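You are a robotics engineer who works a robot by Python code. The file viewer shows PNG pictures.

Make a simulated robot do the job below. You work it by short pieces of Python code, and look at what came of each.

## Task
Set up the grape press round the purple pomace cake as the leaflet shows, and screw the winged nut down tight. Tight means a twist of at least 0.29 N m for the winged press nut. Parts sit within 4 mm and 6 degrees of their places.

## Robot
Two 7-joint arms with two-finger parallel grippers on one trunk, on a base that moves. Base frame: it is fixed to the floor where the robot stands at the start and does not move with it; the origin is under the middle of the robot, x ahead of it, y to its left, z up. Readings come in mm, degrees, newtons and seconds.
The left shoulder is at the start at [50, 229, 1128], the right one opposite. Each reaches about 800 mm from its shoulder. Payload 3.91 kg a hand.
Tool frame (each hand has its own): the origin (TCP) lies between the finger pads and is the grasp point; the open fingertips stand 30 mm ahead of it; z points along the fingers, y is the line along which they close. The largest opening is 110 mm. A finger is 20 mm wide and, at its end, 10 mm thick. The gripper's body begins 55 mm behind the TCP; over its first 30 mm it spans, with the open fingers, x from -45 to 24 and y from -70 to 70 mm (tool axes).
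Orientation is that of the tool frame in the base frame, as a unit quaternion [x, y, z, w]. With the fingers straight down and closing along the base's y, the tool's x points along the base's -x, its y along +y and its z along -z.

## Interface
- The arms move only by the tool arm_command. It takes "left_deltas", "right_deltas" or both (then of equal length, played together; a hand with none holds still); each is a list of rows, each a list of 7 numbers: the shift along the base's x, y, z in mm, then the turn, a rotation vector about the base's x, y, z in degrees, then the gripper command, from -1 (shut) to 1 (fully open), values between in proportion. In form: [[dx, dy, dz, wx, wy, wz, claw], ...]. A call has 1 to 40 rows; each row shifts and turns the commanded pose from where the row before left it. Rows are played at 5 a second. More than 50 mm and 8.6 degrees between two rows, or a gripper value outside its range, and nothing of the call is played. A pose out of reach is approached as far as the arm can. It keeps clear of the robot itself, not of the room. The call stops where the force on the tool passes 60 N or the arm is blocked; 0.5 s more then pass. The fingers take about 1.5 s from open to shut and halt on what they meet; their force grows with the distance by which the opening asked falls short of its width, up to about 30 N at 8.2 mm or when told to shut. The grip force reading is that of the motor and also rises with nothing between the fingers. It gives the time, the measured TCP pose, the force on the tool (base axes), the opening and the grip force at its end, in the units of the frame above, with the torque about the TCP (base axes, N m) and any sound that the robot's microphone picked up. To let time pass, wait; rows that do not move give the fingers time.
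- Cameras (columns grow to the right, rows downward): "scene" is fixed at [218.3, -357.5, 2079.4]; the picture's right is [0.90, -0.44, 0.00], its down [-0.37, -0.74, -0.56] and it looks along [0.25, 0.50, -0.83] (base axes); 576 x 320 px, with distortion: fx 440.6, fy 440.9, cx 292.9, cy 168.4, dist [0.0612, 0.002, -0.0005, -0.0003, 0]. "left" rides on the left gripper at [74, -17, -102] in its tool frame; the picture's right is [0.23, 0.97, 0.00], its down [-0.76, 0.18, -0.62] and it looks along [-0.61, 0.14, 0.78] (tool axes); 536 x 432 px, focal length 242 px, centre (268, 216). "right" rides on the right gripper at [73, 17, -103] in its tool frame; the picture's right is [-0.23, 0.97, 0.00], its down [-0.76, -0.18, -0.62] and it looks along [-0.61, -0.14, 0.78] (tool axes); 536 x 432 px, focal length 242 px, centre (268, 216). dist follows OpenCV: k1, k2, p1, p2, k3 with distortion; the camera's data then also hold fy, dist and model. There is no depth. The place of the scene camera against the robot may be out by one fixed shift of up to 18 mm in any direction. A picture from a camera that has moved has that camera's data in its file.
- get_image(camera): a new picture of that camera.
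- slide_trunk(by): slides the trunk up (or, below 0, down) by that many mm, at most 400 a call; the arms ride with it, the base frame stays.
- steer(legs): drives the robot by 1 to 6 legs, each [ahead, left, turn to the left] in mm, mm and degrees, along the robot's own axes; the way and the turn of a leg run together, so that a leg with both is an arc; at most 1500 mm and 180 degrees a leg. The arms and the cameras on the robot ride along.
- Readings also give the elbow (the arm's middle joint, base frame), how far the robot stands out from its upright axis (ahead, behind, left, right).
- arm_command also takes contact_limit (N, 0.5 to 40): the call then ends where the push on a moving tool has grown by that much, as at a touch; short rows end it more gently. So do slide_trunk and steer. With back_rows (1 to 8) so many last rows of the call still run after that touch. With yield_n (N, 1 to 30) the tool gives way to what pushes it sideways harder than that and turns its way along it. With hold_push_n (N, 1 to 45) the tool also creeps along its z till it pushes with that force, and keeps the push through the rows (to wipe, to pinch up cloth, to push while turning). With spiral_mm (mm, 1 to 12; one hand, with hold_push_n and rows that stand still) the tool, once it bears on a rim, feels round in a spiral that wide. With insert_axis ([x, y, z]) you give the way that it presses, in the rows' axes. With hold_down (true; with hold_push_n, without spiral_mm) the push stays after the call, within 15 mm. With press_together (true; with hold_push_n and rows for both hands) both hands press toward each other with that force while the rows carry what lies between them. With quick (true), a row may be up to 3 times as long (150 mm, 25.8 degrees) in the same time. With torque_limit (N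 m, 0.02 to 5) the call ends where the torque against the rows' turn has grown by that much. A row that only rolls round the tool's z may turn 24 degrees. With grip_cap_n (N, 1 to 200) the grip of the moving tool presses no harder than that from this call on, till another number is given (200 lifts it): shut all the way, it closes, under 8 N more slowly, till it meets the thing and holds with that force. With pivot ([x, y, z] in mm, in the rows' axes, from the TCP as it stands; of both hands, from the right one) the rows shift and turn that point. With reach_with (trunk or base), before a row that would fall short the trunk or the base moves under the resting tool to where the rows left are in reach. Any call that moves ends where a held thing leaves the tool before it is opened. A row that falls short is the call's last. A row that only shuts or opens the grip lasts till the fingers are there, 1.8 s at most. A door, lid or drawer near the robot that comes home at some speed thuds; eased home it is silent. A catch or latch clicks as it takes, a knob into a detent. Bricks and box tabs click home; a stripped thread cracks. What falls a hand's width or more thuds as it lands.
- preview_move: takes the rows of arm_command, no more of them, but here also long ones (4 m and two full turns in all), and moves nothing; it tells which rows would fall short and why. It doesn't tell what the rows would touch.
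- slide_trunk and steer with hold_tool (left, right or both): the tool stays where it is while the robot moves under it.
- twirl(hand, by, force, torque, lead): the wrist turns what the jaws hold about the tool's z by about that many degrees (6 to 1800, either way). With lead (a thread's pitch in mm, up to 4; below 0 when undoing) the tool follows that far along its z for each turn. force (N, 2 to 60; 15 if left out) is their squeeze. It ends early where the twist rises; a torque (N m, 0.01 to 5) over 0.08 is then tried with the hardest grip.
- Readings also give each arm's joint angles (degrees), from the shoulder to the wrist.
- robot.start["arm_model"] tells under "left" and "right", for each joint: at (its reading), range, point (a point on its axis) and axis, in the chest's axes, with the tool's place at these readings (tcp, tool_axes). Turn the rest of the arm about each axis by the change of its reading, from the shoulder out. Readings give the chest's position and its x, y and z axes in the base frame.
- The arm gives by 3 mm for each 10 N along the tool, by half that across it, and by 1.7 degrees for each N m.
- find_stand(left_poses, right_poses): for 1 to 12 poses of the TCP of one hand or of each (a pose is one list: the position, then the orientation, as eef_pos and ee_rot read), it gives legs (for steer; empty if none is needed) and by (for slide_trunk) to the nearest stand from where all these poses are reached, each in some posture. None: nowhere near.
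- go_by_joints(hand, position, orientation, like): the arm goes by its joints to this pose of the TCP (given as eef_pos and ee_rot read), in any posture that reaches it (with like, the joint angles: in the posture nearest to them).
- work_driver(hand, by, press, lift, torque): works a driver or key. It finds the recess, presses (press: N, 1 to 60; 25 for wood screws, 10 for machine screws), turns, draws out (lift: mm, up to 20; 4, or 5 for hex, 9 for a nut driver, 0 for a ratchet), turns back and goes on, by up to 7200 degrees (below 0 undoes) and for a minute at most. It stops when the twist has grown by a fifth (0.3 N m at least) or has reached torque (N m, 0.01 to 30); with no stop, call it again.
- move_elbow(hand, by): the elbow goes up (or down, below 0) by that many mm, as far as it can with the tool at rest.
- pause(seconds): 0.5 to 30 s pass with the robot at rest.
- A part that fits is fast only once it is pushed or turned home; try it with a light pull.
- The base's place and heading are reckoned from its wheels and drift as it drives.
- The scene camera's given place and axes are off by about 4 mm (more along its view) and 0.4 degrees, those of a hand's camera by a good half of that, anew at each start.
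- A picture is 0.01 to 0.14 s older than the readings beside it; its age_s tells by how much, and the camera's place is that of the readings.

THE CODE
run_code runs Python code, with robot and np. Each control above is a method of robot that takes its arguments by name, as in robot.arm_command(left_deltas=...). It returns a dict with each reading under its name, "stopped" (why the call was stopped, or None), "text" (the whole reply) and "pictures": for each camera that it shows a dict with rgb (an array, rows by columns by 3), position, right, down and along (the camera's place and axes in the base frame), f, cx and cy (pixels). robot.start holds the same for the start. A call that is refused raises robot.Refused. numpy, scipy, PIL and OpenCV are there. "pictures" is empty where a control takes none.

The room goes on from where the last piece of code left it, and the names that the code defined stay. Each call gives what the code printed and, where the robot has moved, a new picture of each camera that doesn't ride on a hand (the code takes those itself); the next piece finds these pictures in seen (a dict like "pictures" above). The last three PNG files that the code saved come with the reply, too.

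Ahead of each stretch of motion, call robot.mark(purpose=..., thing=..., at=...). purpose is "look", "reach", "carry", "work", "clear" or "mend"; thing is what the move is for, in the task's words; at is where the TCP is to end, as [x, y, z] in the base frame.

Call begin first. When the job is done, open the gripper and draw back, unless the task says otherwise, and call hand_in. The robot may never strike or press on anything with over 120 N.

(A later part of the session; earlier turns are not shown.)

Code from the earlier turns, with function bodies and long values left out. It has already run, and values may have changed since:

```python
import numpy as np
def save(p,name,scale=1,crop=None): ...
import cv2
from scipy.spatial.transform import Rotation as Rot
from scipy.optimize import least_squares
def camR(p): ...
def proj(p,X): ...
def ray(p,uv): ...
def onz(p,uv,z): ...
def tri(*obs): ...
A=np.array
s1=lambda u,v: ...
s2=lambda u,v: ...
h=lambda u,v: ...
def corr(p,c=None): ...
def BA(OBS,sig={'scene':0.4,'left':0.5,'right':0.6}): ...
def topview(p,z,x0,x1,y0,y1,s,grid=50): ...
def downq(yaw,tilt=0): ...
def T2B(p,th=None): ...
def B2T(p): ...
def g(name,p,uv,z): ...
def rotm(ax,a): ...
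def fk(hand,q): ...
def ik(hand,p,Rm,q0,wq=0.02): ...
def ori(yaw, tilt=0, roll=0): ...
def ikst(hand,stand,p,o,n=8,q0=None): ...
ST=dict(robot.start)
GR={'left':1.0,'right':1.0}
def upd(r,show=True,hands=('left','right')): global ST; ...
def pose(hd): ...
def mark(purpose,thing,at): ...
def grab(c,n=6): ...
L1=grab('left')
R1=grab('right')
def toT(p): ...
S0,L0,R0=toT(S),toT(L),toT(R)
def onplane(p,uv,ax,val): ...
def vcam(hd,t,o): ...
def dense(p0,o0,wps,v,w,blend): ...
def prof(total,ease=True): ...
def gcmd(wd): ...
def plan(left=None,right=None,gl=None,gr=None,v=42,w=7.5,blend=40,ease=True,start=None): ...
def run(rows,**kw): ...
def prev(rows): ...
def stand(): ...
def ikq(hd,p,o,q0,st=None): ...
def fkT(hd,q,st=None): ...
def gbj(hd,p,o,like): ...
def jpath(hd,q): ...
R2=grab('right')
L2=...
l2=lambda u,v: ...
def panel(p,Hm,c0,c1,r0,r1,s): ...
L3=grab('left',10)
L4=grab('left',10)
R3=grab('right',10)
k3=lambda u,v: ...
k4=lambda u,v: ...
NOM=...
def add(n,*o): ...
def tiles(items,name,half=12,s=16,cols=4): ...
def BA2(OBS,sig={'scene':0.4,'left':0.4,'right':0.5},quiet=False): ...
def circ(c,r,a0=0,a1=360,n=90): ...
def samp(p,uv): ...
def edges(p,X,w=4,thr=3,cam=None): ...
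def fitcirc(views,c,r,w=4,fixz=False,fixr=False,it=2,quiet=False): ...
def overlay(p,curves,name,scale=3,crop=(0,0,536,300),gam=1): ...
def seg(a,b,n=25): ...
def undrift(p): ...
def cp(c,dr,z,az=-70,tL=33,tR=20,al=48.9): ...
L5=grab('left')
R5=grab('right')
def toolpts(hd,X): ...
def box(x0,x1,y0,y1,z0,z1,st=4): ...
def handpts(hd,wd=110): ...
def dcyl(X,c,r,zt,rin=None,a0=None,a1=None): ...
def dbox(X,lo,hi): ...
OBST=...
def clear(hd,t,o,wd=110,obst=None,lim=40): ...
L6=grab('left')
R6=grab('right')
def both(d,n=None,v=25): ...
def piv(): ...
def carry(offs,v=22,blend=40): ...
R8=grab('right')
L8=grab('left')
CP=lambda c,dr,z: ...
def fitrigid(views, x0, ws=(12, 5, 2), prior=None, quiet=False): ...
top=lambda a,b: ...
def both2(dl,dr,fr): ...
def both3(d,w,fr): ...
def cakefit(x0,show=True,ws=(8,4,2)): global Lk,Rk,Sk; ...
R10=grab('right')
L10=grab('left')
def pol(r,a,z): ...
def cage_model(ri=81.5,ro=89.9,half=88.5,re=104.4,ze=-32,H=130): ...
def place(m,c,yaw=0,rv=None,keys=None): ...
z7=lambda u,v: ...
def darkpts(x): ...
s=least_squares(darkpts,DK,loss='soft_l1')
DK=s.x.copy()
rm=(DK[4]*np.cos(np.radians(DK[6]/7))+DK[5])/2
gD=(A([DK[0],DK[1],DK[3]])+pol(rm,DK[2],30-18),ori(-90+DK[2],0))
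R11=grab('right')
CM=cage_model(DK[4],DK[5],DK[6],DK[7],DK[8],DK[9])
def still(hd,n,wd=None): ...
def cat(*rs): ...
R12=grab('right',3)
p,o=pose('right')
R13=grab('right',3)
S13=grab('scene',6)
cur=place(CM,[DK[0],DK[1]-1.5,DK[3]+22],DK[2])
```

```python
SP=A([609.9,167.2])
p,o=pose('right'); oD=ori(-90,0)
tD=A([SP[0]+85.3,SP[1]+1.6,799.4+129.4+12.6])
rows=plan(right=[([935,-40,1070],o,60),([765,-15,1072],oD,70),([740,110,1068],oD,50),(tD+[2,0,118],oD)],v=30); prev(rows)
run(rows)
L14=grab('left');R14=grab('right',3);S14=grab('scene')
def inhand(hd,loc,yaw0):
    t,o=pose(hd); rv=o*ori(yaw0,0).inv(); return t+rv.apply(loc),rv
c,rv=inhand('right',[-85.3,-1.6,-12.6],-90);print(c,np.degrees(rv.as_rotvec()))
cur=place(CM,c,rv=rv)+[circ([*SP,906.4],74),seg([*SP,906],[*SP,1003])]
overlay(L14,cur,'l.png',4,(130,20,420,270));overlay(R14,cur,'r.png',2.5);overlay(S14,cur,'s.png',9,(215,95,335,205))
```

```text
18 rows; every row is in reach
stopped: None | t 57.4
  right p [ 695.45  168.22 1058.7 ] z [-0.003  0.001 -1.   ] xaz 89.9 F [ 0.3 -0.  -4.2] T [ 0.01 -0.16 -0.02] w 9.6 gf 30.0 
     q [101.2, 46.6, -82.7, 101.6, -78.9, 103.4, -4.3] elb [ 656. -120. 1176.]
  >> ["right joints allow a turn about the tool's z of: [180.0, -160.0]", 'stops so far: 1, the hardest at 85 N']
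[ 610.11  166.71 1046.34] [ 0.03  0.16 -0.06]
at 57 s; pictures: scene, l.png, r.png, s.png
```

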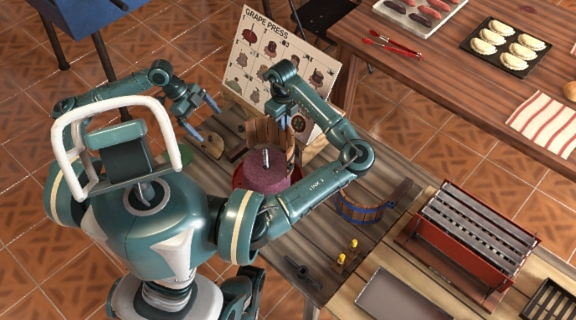

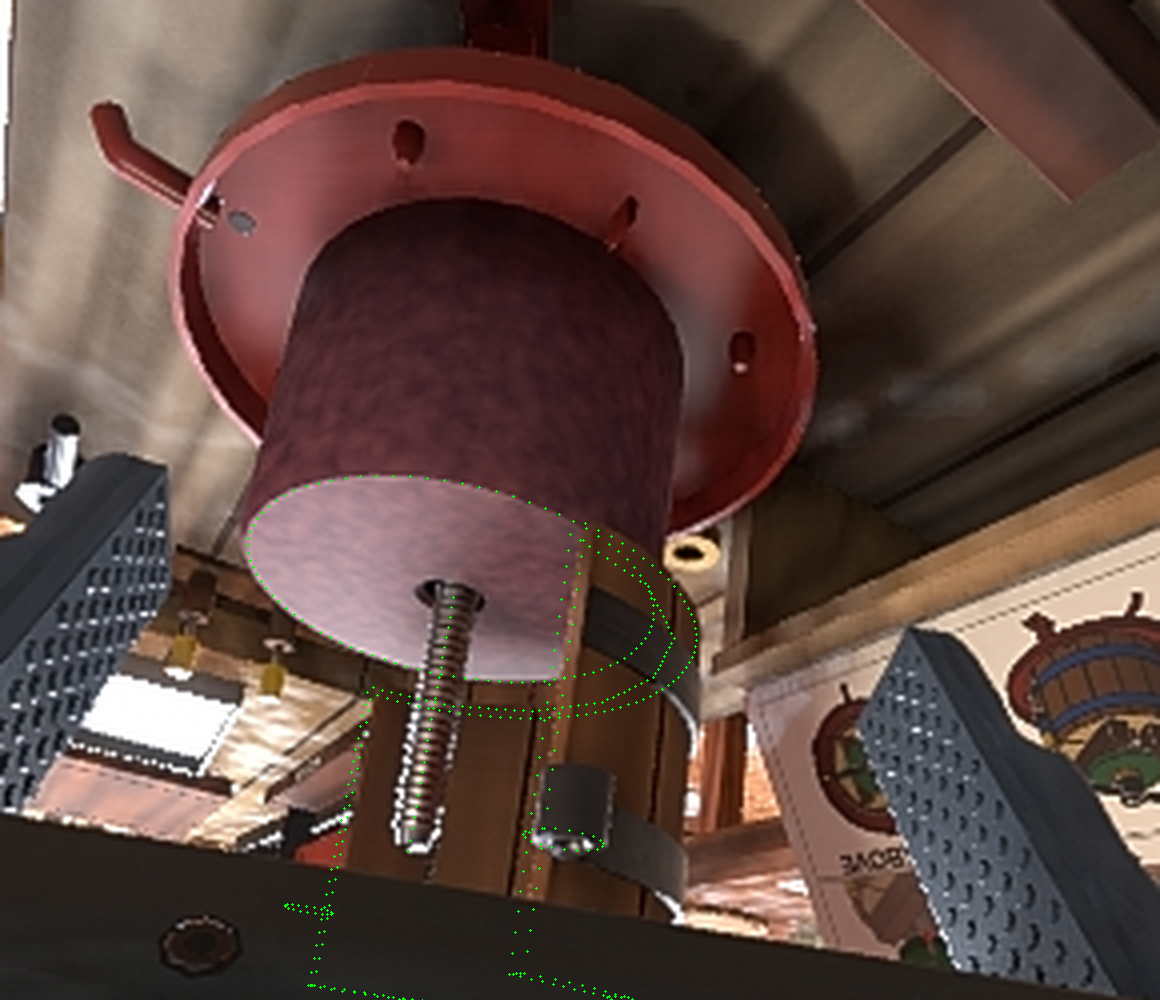

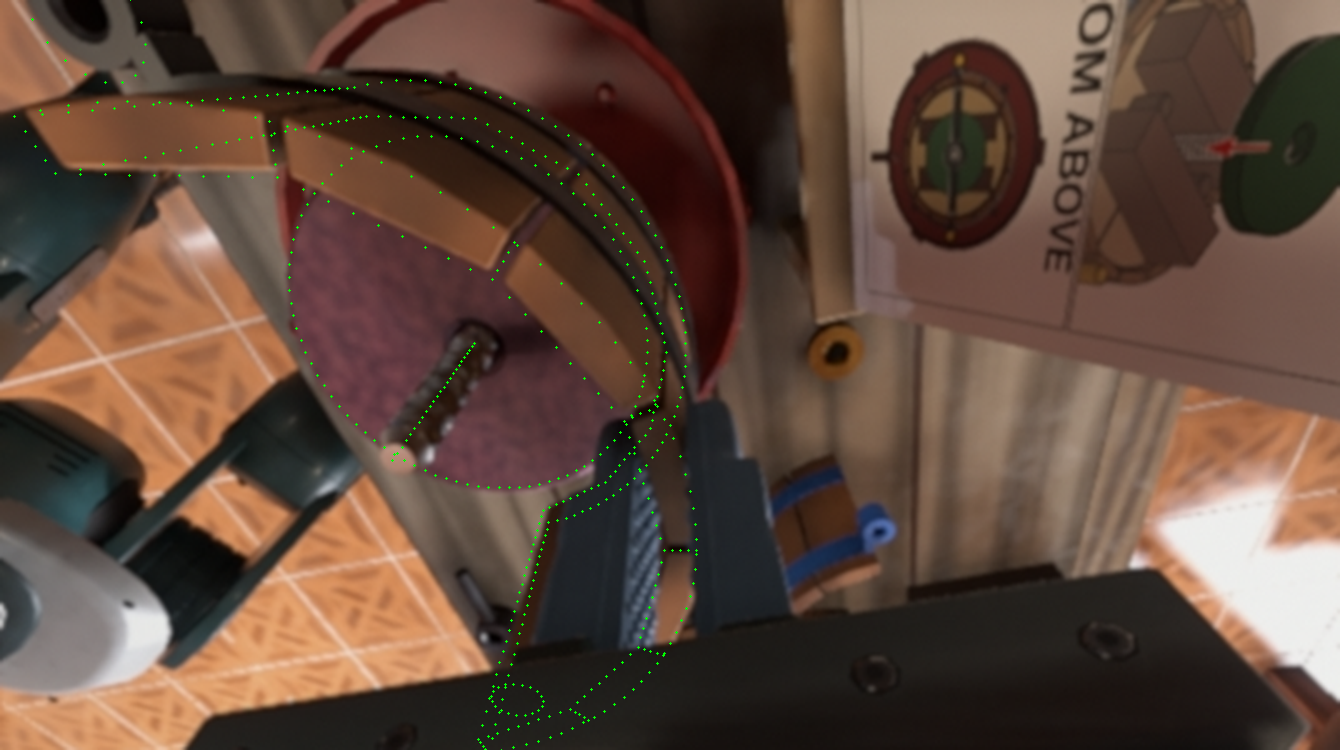

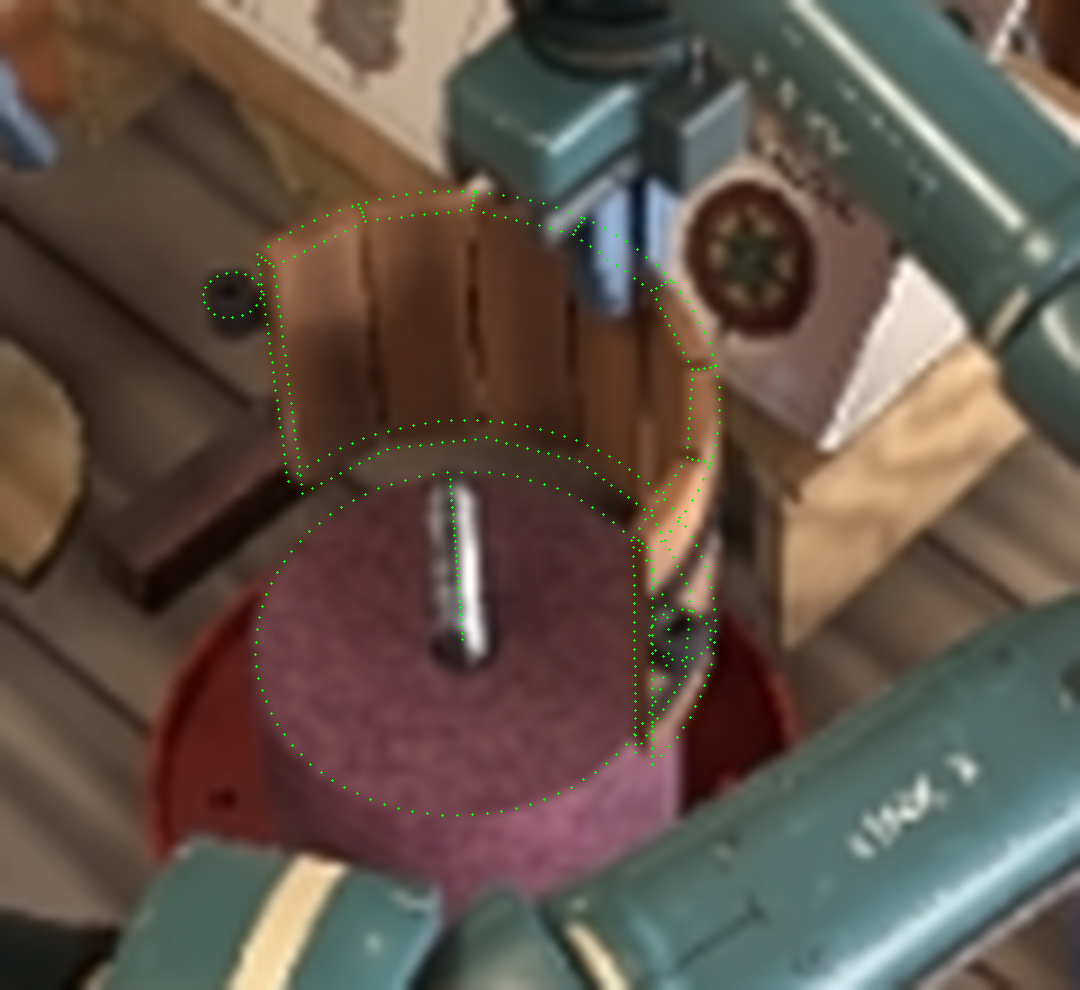

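```python
p,o=pose('right')
run(plan(right=[(p+[0,0,-99],o)],v=10))
L15=grab('left');R15=grab('right',3)
c,rv=inhand('right',[-85.3,-1.6,-12.6],-90);print(c,np.degrees(rv.as_rotvec()))
cur=place(CM,[*SP,799.4+129.4],0,keys=['bo'])
overlay(L15,cur,'l.png',7,(210,30,370,190),0.7);overlay(R15,cur,'r.png',4,(0,0,340,200),0.7)
```

```text
stopped: None | t 60.7
  right p [696.62 170.12 961.4 ] z [-0.003  0.001 -1.   ] xaz 89.9 F [-0.2 -0.1 -4.3] T [-0.05 -0.15 -0.03] w 9.6 gf 29.8 
     q [90.8, 48.5, -87.1, 105.4, -88.3, 93.2, -4.1] elb [ 654. -126. 1132.]
  >> ["right joints allow a turn about the tool's z of: [170.0, -160.0]", 'stops so far: 1, the hardest at 85 N']
[611.29 168.62 949.04] [ 0.03  0.16 -0.06]
at 61 s; pictures: scene, l.png, r.png
```

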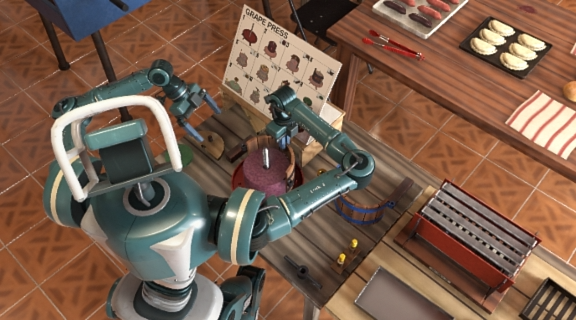

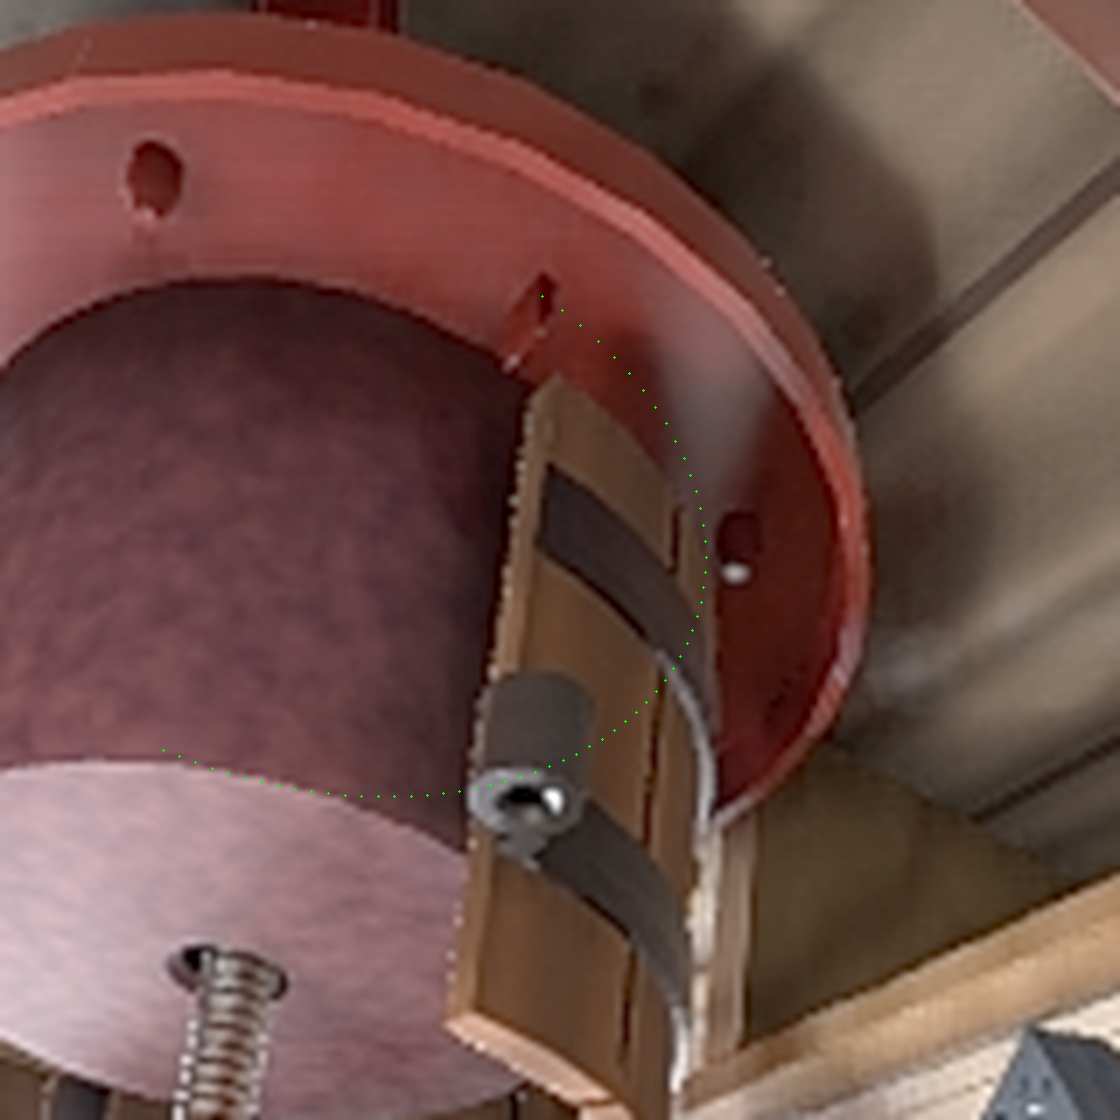

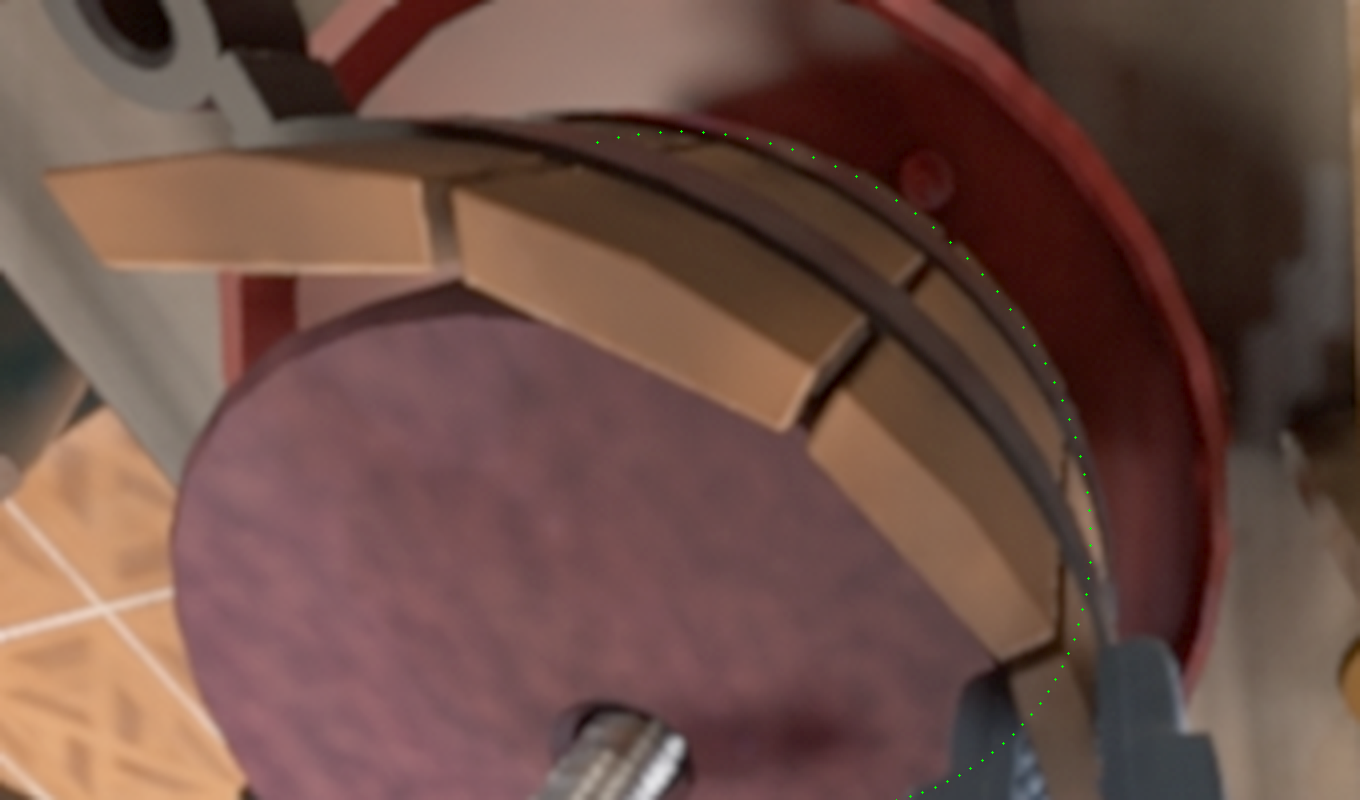

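```python
z=lambda u,v:A([210+u/7,30+v/7])
print('eye',onz(corr(L15),z(525,800),916),'corner',onz(corr(L15),z(556,376),818.6),'rib',onz(corr(L15),z(540,275),799.4),'spindle',onz(corr(L15),z(236,975),906.4))
p,o=pose('right')
r=run(plan(right=[(p+[-1.3,-0.5,-6],o,2),(p+[-1.3,-0.5,-23],o)],v=2.5,ease=False),contact_limit=7)
L16=grab('left');R16=grab('right',3)
cur=place(CM,[*SP,799.4+129.4],0)
overlay(L16,cur,'l.png',7,(210,30,370,190),0.7);overlay(R16,cur,'r.png',4,(0,0,340,260),0.7)
```

```text
eye [612.7 273.3 916. ] corner [615.36 260.67 818.6 ] rib [609.05 261.   799.4 ] spindle [609.81 168.59 906.4 ]
stopped: stopped in row 10 (right hand): the force on the tool changed by as much as was asked; the commanded pose now lies on the row's line, as far along as the tool got | t 63.5
  right p [695.76 168.21 941.3 ] z [-0.004 -0.001 -1.   ] xaz 89.9 F [-0.1  0.8 -2.1] T [-0.05 -0.11 -0.01] w 9.6 gf 29.8 
     q [89.4, 48.8, -88.9, 106.1, -90.0, 90.7, -3.8] elb [ 656. -129. 1129.]
  >> ["right joints allow a turn about the tool's z of: [170.0, -160.0]", 'stops so far: 1, the hardest at 85 N', "stopped in row 10 (right hand): the force on the tool changed by as much as was asked; the commanded pose now lies on the row's line, as far along as the tool got"]
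at 63 s; pictures: scene, l.png, r.png
```

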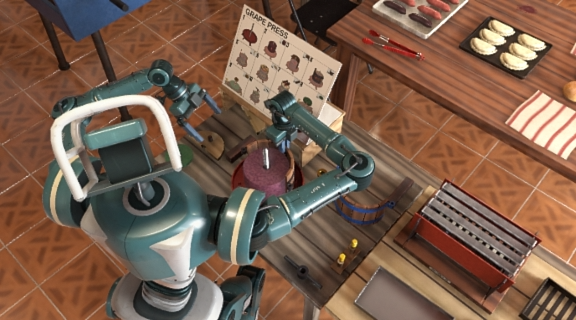

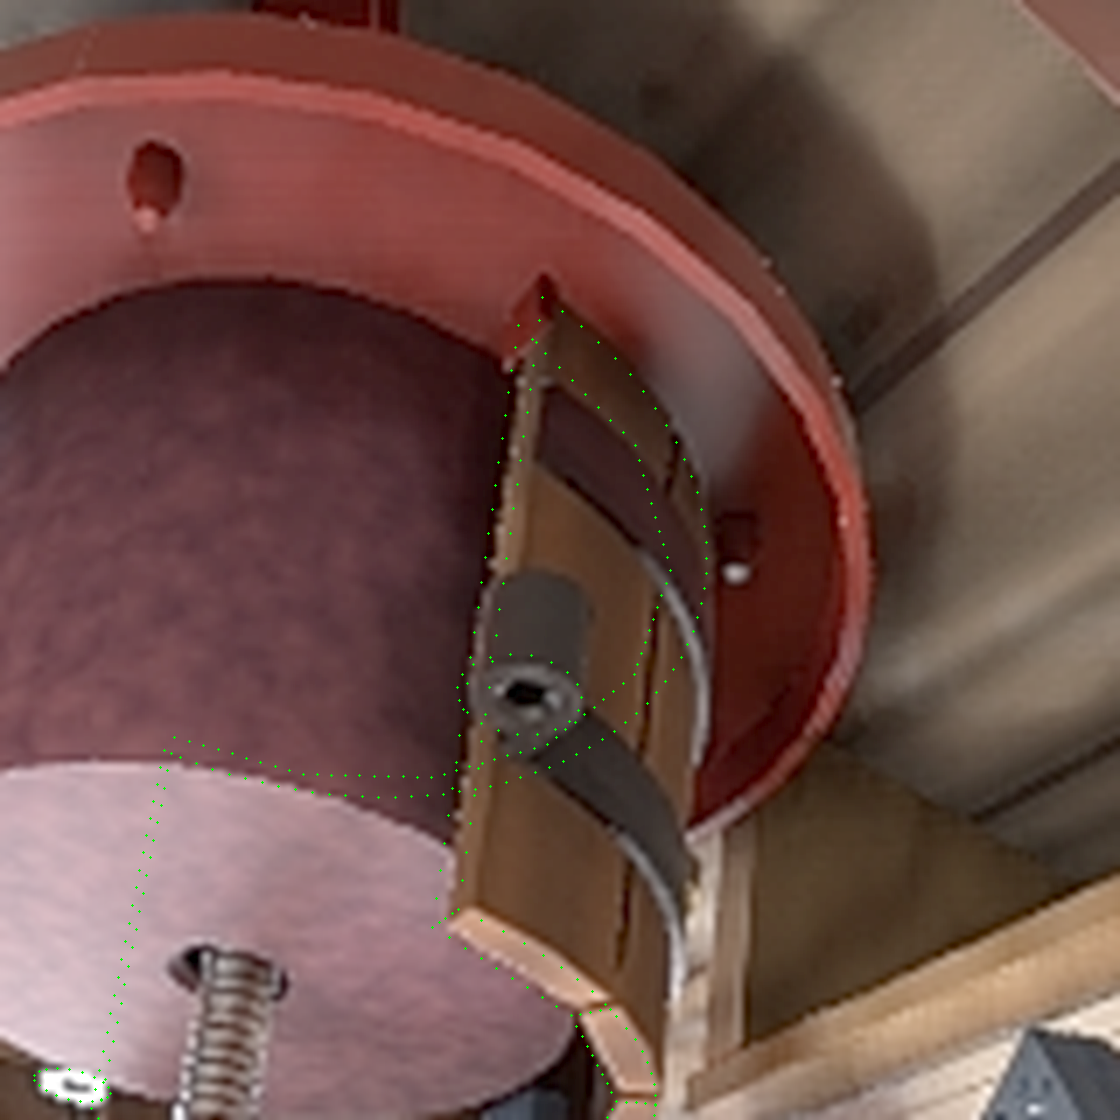

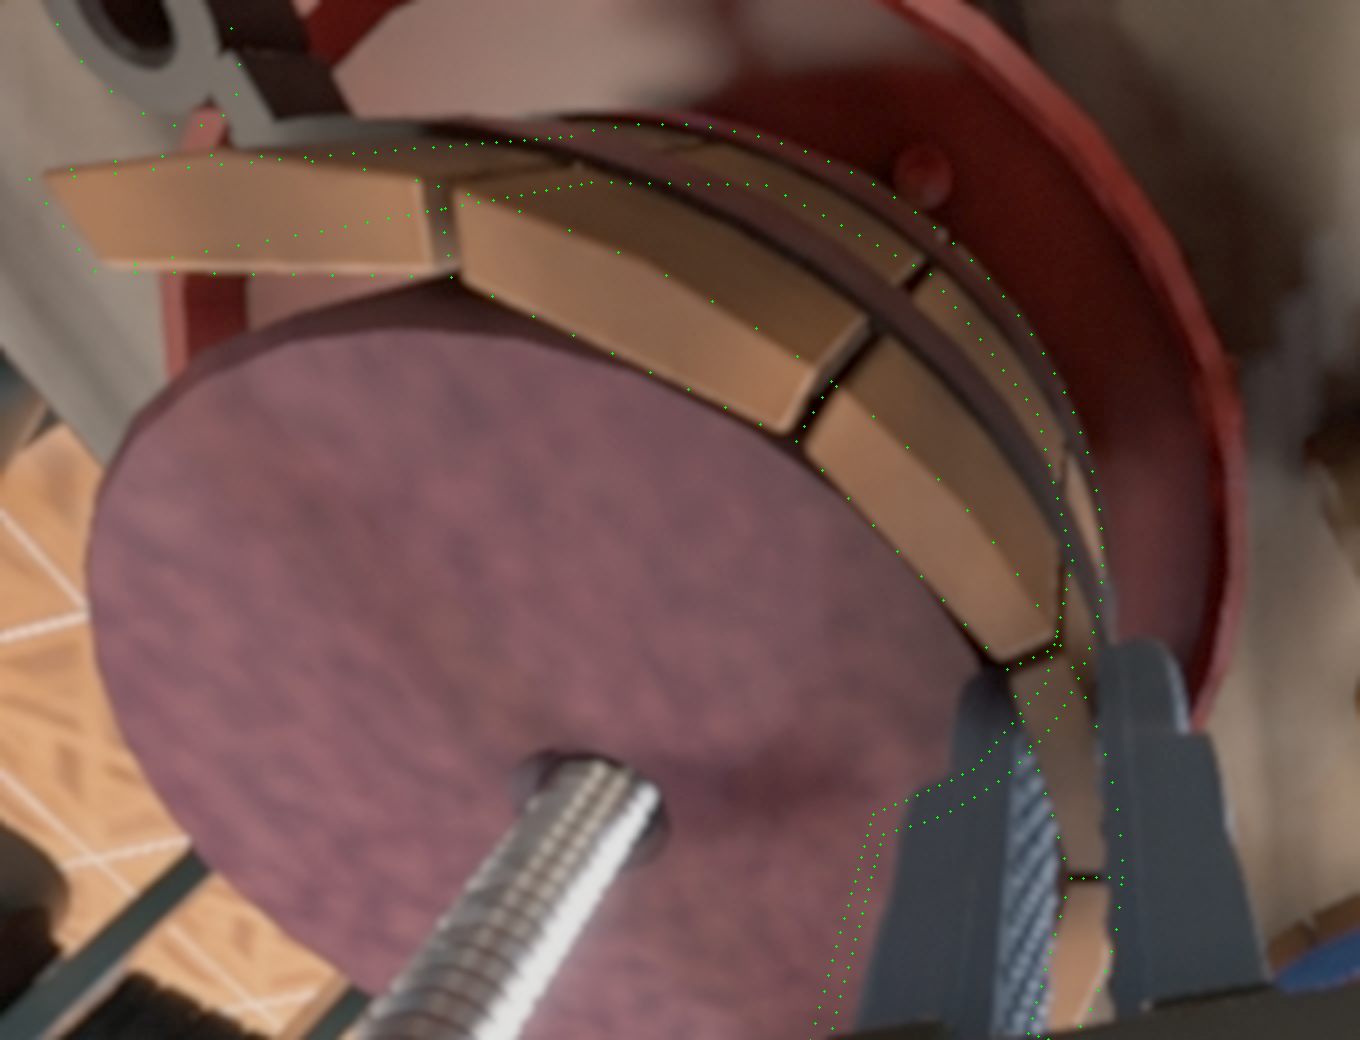

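```python
S16=grab('scene',10)
print('eyeL',onz(corr(L16),z(526,700),896.8),'eyeR',onz(corr(L16),z(72,1087),896.8))
fitcirc([(L16,0,360)],[611,273,896.8],9,fixz=True,w=2)
fitcirc([(L16,80,300)],[*SP,906.4],74,fixz=True,fixr=True)
fitcirc([(R16,110,250)],[*SP,906.4],74,fixz=True,fixr=True)
fitcirc([(R16,170,350)],[611,273,896.8],9,fixz=True,fixr=True,w=5)
overlay(S16,place(CM,[*SP,928.8],0,keys=['eye','to'])+[seg([*SP,906],[*SP,1003])],'s.png',14,(225,130,310,200))
```

```text
eyeL [611.32 271.69 896.8 ] eyeR [610.19  61.41 896.8 ]
circle [611.5  271.21 896.8    9.2 ] n 71 med 0.13
circle [608.64 166.65 906.4   74.  ] n 44 med 0.18
circle [608.13 165.15 906.4   74.  ] n 27 med 0.24
circle [612.66 272.91 896.8    9.  ] n 20 med 0.22
at 63 s; pictures: s.png
```

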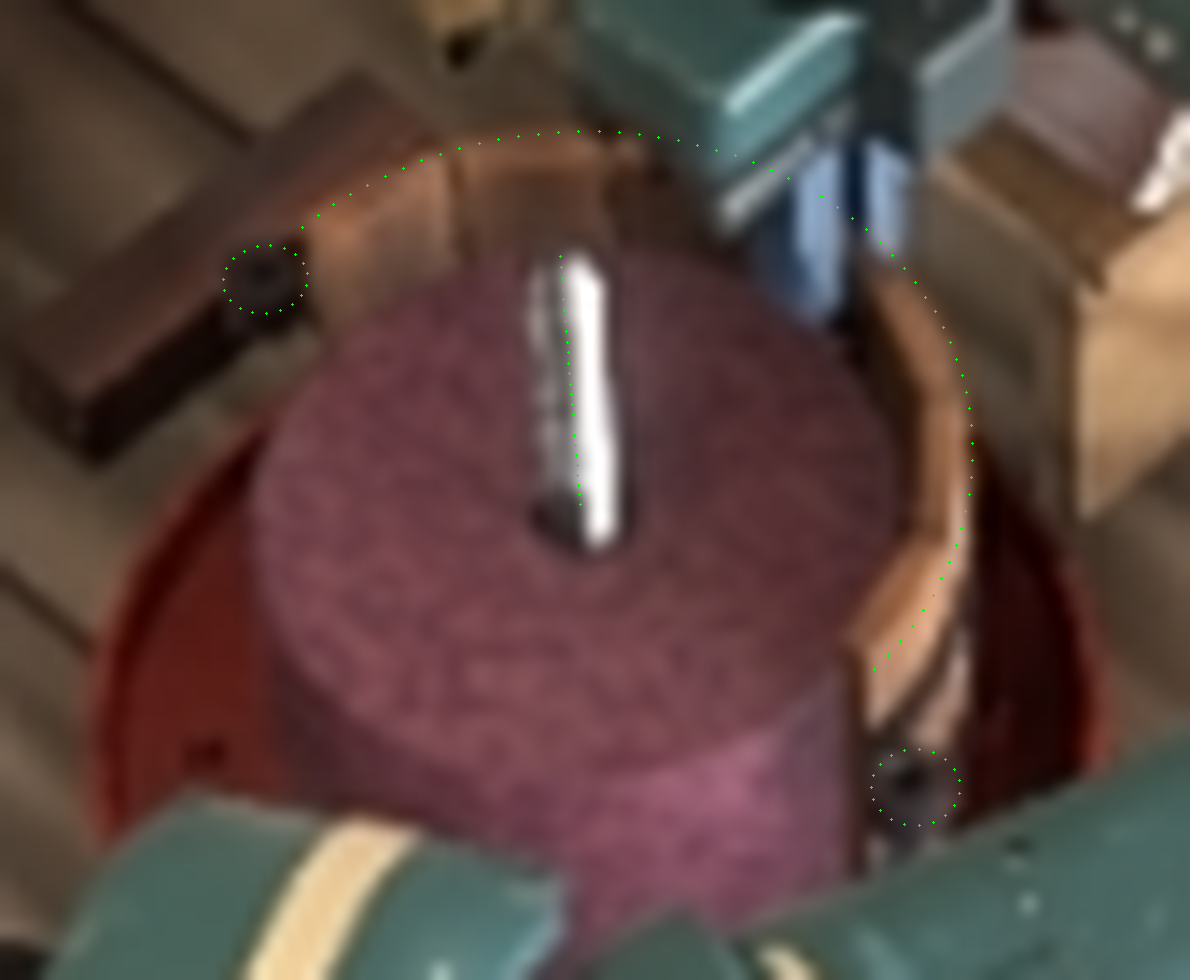

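```python
def step(hd,d,w=(0,0,0),n=1,wd=None): return {hd+'_deltas':[[*map(float,T2B(A(d,float)/n)),*map(float,T2B(A(w,float)/n)),GR[hd] if wd is None else gcmd(wd)] for _ in range(n)]}
mark('clear','cage half with dark hoops',[695,168,985])
run(cat(step('right',[-1.3,0,-0.5]),still('right',1,32)))
preB=([699.4,-105.5,945],ori(-89,0))
mark('reach','cage half with blue hoops',preB[0])
p,o=pose('right')
run(plan(right=[(p+[0,0,48],o,22),([700,-60,985],preB[1],60),preB],gr=36,v=28))
R17=grab('right');L17=grab('left')
fitcirc([(L17,0,360)],[611,272,896.8],9,fixz=True,w=2)
CB=cage_model(DK[4],DK[5],DK[6],DK[7],-11.6,DK[9])
overlay(R17,place(CB,[785,-104,889],181.2),'r.png',3)
```

```text
stopped: None | t 64.1
  right p [692.77 169.06 941.5 ] z [ 0.003  0.007 -1.   ] xaz 89.8 F [-0.2 -0.3 -0.7] T [-0.07 -0.04 -0.01] w 32.6 gf 0.0 
     q [89.2, 49.2, -88.9, 107.1, -90.5, 90.3, -3.2] elb [ 655. -132. 1130.]
  >> ["right joints allow a turn about the tool's z of: [170.0, -160.0]", 'stops so far: 1, the hardest at 85 N']
stopped: None | t 67.4
  right p [ 700.52 -104.84  944.6 ] z [-0.007 -0.    -1.   ] xaz 90.8 F [-0.6 -0.3 -0.3] T [-0.02 -0.02  0.  ] w 35.5 gf 0.0 
     q [85.8, 96.6, -85.2, 117.5, -89.0, 90.7, -41.1] elb [ 491. -319. 1133.]
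  >> ["right joints allow a turn about the tool's z of: [210.0, -130.0]", 'stops so far: 1, the hardest at 85 N']
circle [611.05 271.82 896.8    9.13] n 71 med 0.28
at 67 s; pictures: scene, r.png
```

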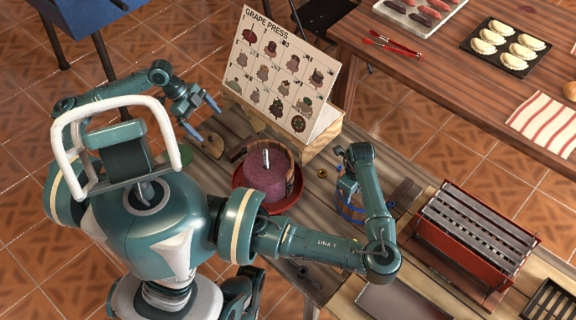

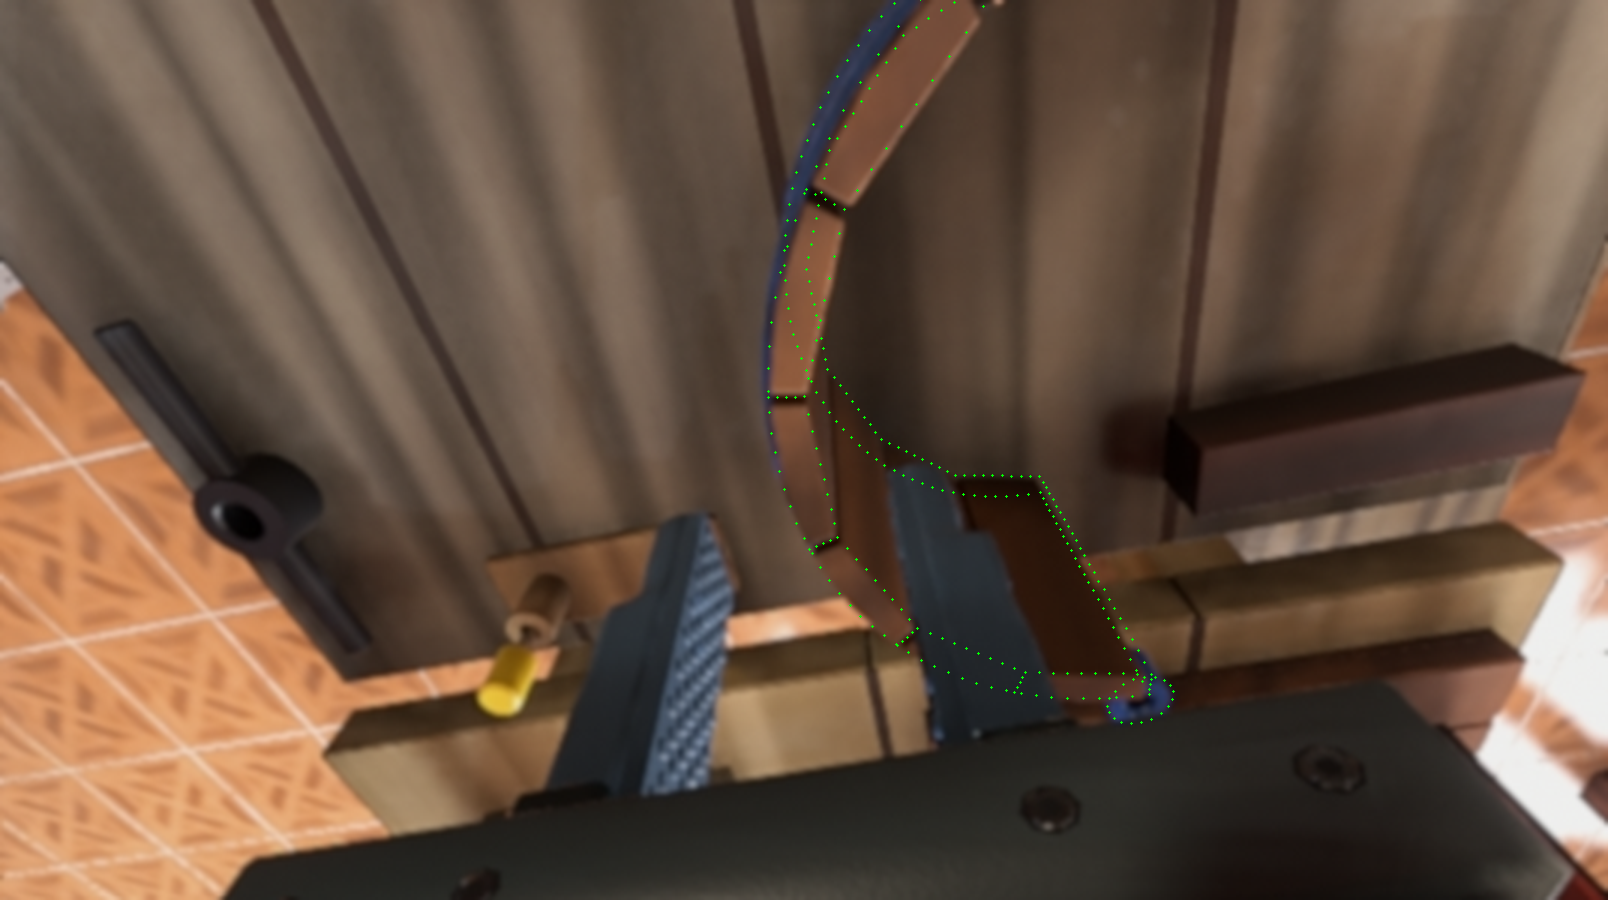

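```python
for p in(L10,L14,L15,L16,L17):
    g=lambda q:cv2.cvtColor(q['rgb'][0:110,150:230],cv2.COLOR_RGB2GRAY).astype(np.float32)
    print(p['position'],np.array2string(p['along'],precision=4),np.round(cv2.phaseCorrelate(g(L10),g(p))[0],2))
def tcp_of(p):
    n=NOM[p['cam']]; o=Rot.from_matrix(camR(p).T@camR(n)); return p['position']-o.apply(n['position']),o
for p in(L1,L2,L3,L4,L5,L6,L8,L10,L14,L15,L16,L17,R1,R2,R5,R6,R8,R10,R11,R12,R13,R14,R15,R16,R17):
    t,o=tcp_of(p); print(p['cam'],p['tcp'][1].inv().apply(t-p['tcp'][0]),np.degrees((o*p['tcp'][1].inv()).as_rotvec()))
gB=(A([785,-104,889])+pol(86.3,181.2,30-19),ori(-88.8,0))
mark('reach','cage half with blue hoops',gB[0])
run(cat(plan(right=[gB],v=14),still('right',1),still('right',1,0)))
mark('carry','cage half with blue hoops',[523.5,167,940])
p,o=pose('right'); run(plan(right=[(p+[0,0,22],o)],v=10))
R18=grab('right',3);S18=grab('scene',6)
cur=place(CB,[785,-104,889+22],181.2)
overlay(R18,cur,'r.png',3);overlay(S18,cur,'s.png',10,(310,130,420,240))
```

```text
[ 491.86  473.48 1071.1 ] [ 0.4582 -0.8374 -0.2981] [0. 0.]
[ 492.56  473.63 1070.5 ] [ 0.4576 -0.8376 -0.2982] [-0.09  0.  ]
[ 492.56  473.63 1070.5 ] [ 0.4577 -0.8376 -0.2981] [-0.19 -0.01]
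[ 492.37  473.71 1070.4 ] [ 0.4577 -0.8376 -0.2981] [-0.19  0.08]
[ 492.37  473.71 1070.5 ] [ 0.4579 -0.8376 -0.298 ] [-0.2   0.07]
left [ 0.29 -0.56  0.  ] [ 0.07  0.07 -0.13]
left [-0.53 -1.15  0.9 ] [-0.    0.02  0.08]
left [-0.78 -0.96 -0.66] [-0.01 -0.17 -0.01]
left [-0.76 -0.43 -0.05] [ 0.04 -0.01  0.01]
left [ 2.51 -0.55  0.35] [-0.12 -0.    0.1 ]
left [-0.2  -0.21  0.71] [ 0.01 -0.01 -0.03]
left [ 0.51 -1.17 -0.08] [ 0.09 -0.06 -0.04]
left [ 2.08 -0.4   0.66] [-0.02  0.01 -0.06]
left [ 1.24 -0.08  1.03] [-0.05 -0.07 -0.03]
left [ 1.23 -0.07  1.02] [ 0.02  0.   -0.04]
left [ 1.33 -0.14  1.06] [ 0.01  0.01 -0.04]
left [ 1.28 -0.04  1.09] [ 0.12  0.03 -0.15]
right [ 0.17  1.09 -1.3 ] [ 0.07  0.02 -0.04]
right [-1.51 -1.18 -0.29] [-0.01 -0.02 -0.05]
right [-0.84  0.5  -1.39] [-0.12  0.02 -0.  ]
right [-1.18  1.05  0.38] [0.04 0.05 0.06]
right [-1.51  0.54 -1.46] [ 0.04 -0.04  0.05]
right [-0.15  0.55 -1.16] [-0.12  0.05  0.08]
right [-1.36  0.2  -1.18] [-0.11  0.09  0.11]
right [-1.86  0.01 -0.88] [ 0.02 -0.01  0.04]
right [-0.69 -0.96 -0.23] [ 0.1  -0.11  0.01]
right [-0.82  1.11 -0.8 ] [ 0.02  0.07 -0.08]
right [-1.35  1.62  0.1 ] [-0.06  0.04 -0.02]
right [-0.7  -0.72 -0.74] [ 0.04 -0.08 -0.13]
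right [-1.4  -0.07 -1.73] [-0.07  0.03  0.05]
stopped: None | t 69.4
  right p [ 699.35 -104.81  901.1 ] z [ 0.003 -0.005 -1.   ] xaz 91.3 F [ 0.8 -0.4  0.2] T [-0.02  0.07  0.01] w 9.4 gf 30.2 
     q [80.9, 96.4, -89.3, 117.8, -93.2, 82.2, -41.0] elb [ 496. -321. 1131.]
  >> ["right joints allow a turn about the tool's z of: [210.0, -130.0]", 'stops so far: 1, the hardest at 85 N']
stopped: None | t 70.8
  right p [ 698.67 -105.72  923.8 ] z [-0.002 -0.001 -1.   ] xaz 91.3 F [-0.3 -1.2 -4.3] T [-0.03  0.12  0.01] w 9.3 gf 29.9 
     q [82.3, 97.1, -86.4, 118.4, -91.1, 86.1, -41.3] elb [ 490. -321. 1135.]
  >> ["right joints allow a turn about the tool's z of: [210.0, -130.0]", 'stops so far: 1, the hardest at 85 N']
at 71 s; pictures: scene, r.png, s.png
```

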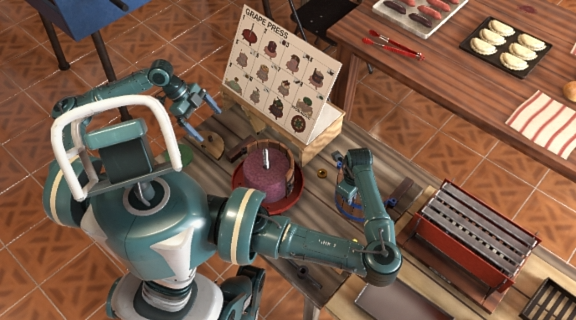

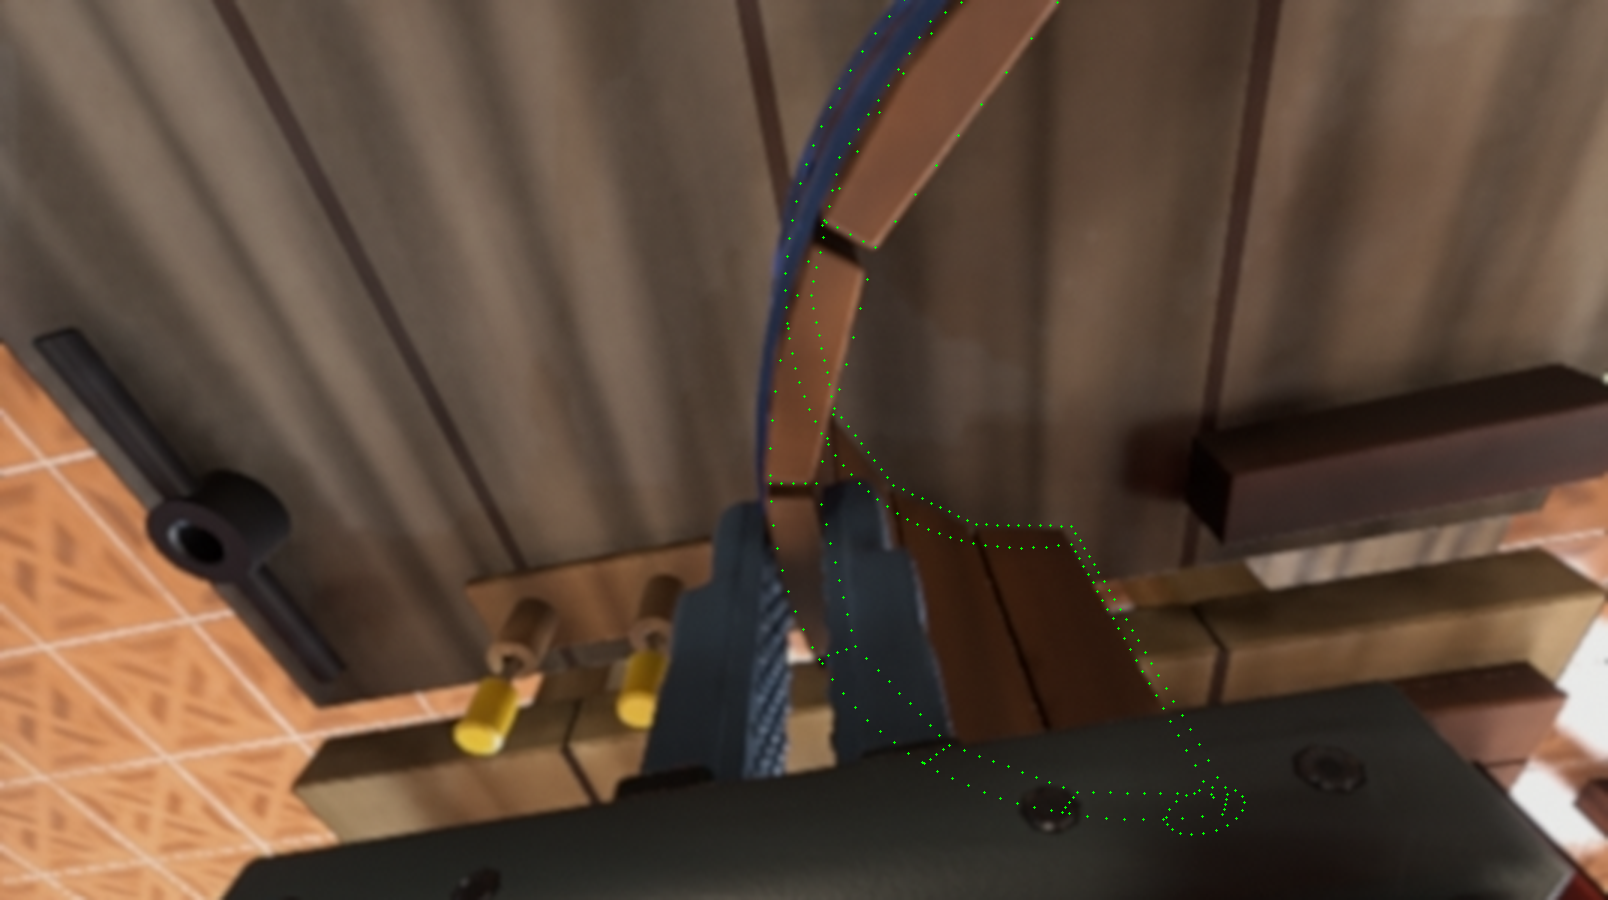

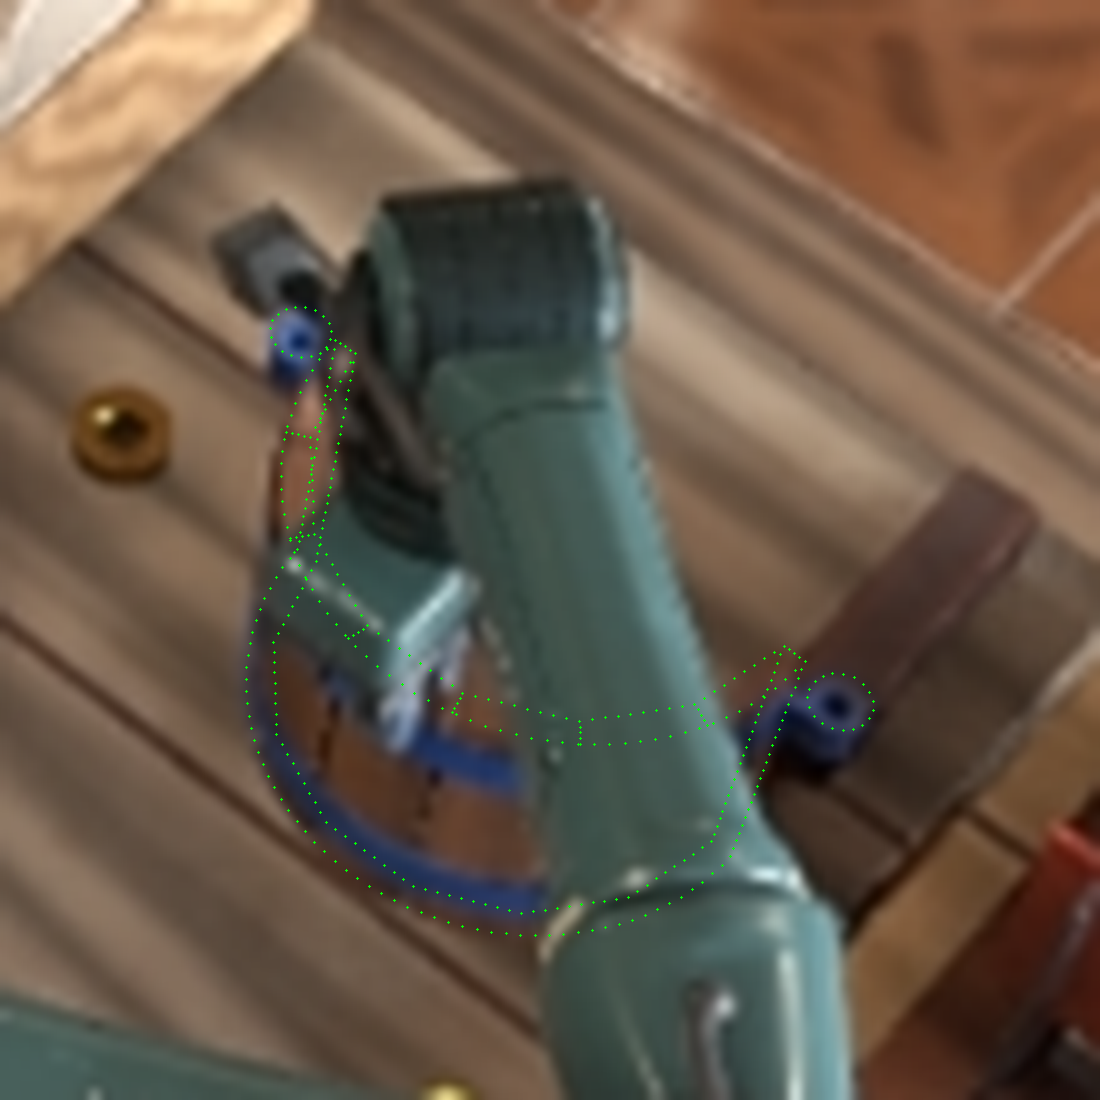

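```python
p,o=pose('right'); tB=A([610.3-85.3,167.2+1,940.8])
rows=plan(right=[([685,-90,1075],o,60),([625,10,1163],oD,50),([545,140,1163],oD,20),(tB+[-6,0,190],oD,15),(tB+[-4,0,143],oD)],v=28); prev(rows)
allp=np.vstack([x for k in CB for x in CB[k]]+[circ([0,0,-z],91,-88,88,40) for z in(30,60,90,110)])
for t,oo in zip(*plan.tr['right']):
    X=Rot.from_euler('z',180,degrees=True).apply(allp)+t+[85.3,-1,-12]
    print(t.round(),round(OBST['spindle'](X)),round(dcyl(X,SP,93,929,80,-92,92)),ikq('right',t,oo,ST['right_joint angles'])[:2])
```

```text
21 rows; every row is in reach
[ 699. -106.  924.] 225 140 (array([ 82.,  97., -86., 118., -91.,  86., -41.]), np.float64(0.0))
[ 698. -105.  935.] 223 138 (array([ 83.,  97., -85., 118., -90.,  88., -41.]), np.float64(0.0))
[ 696. -102.  957.] 220 135 (array([ 85.,  97., -83., 119., -88.,  92., -41.]), np.float64(0.0))
[693. -99. 985.] 217 132 (array([ 88.,  96., -79., 119., -86.,  97., -40.]), np.float64(0.0))
[ 691.  -97. 1012.] 213 129 (array([ 90.,  95., -76., 119., -83., 102., -38.]), np.float64(0.0))
[ 687.  -92. 1039.] 208 123 (array([ 93.,  93., -74., 118., -81., 107., -37.]), np.float64(0.0))
[ 681.  -83. 1065.] 197 113 (array([ 96.,  91., -71., 118., -78., 112., -34.]), np.float64(0.0))
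[ 673.  -70. 1088.] 182 99 (array([ 16., 117.,  -4., 118., -61.,  90., -40.]), np.float64(0.0))
[ 663.  -53. 1108.] 162 86 (array([ 161.,   83., -131.,  118.,  -69.,  112.,  -26.]), np.float64(0.1))
[ 651.  -34. 1124.] 140 77 (array([ 154.,   79., -122.,  118.,  -65.,  112.,  -21.]), np.float64(0.1))
[ 640.  -14. 1141.] 118 77 (array([ 149.,   75., -115.,  118.,  -61.,  112.,  -16.]), np.float64(0.0))
[ 627.    7. 1153.] 93 83 (array([ 144.,   72., -107.,  118.,  -58.,  112.,  -11.]), np.float64(0.0))
[ 613.   30. 1161.] 68 90 (array([137.,  68., -98., 119., -56., 112.,  -5.]), np.float64(0.0))
[ 598.   53. 1163.] 42 93 (array([129.,  64., -89., 120., -55., 112.,   2.]), np.float64(0.0))
[ 584.   77. 1163.] 21 95 (array([123.,  59., -81., 120., -54., 112.,   8.]), np.float64(0.0))
[ 569.  101. 1163.] 19 98 (array([122.,  54., -79., 120., -54., 110.,  13.]), np.float64(0.0))
[ 554.  125. 1163.] 27 96 (array([123.,  49., -80., 120., -53., 108.,  17.]), np.float64(0.0))
[ 539.  146. 1155.] 47 85 (array([123.,  45., -81., 120., -53., 104.,  21.]), np.float64(0.0))
[ 525.  162. 1137.] 67 67 (array([121.,  42., -82., 122., -54., 101.,  24.]), np.float64(0.0))
[ 520.  168. 1112.] 74 159 (array([118.,  41., -83., 125., -58.,  98.,  27.]), np.float64(0.0))
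[ 521.  168. 1093.] 74 140 (array([115.,  42., -83., 127., -60.,  97.,  27.]), np.float64(0.0))
[ 521.  168. 1084.] 73 131 (array([114.,  42., -83., 128., -62.,  96.,  28.]), np.float64(0.0))
at 71 s; pictures: scene
```

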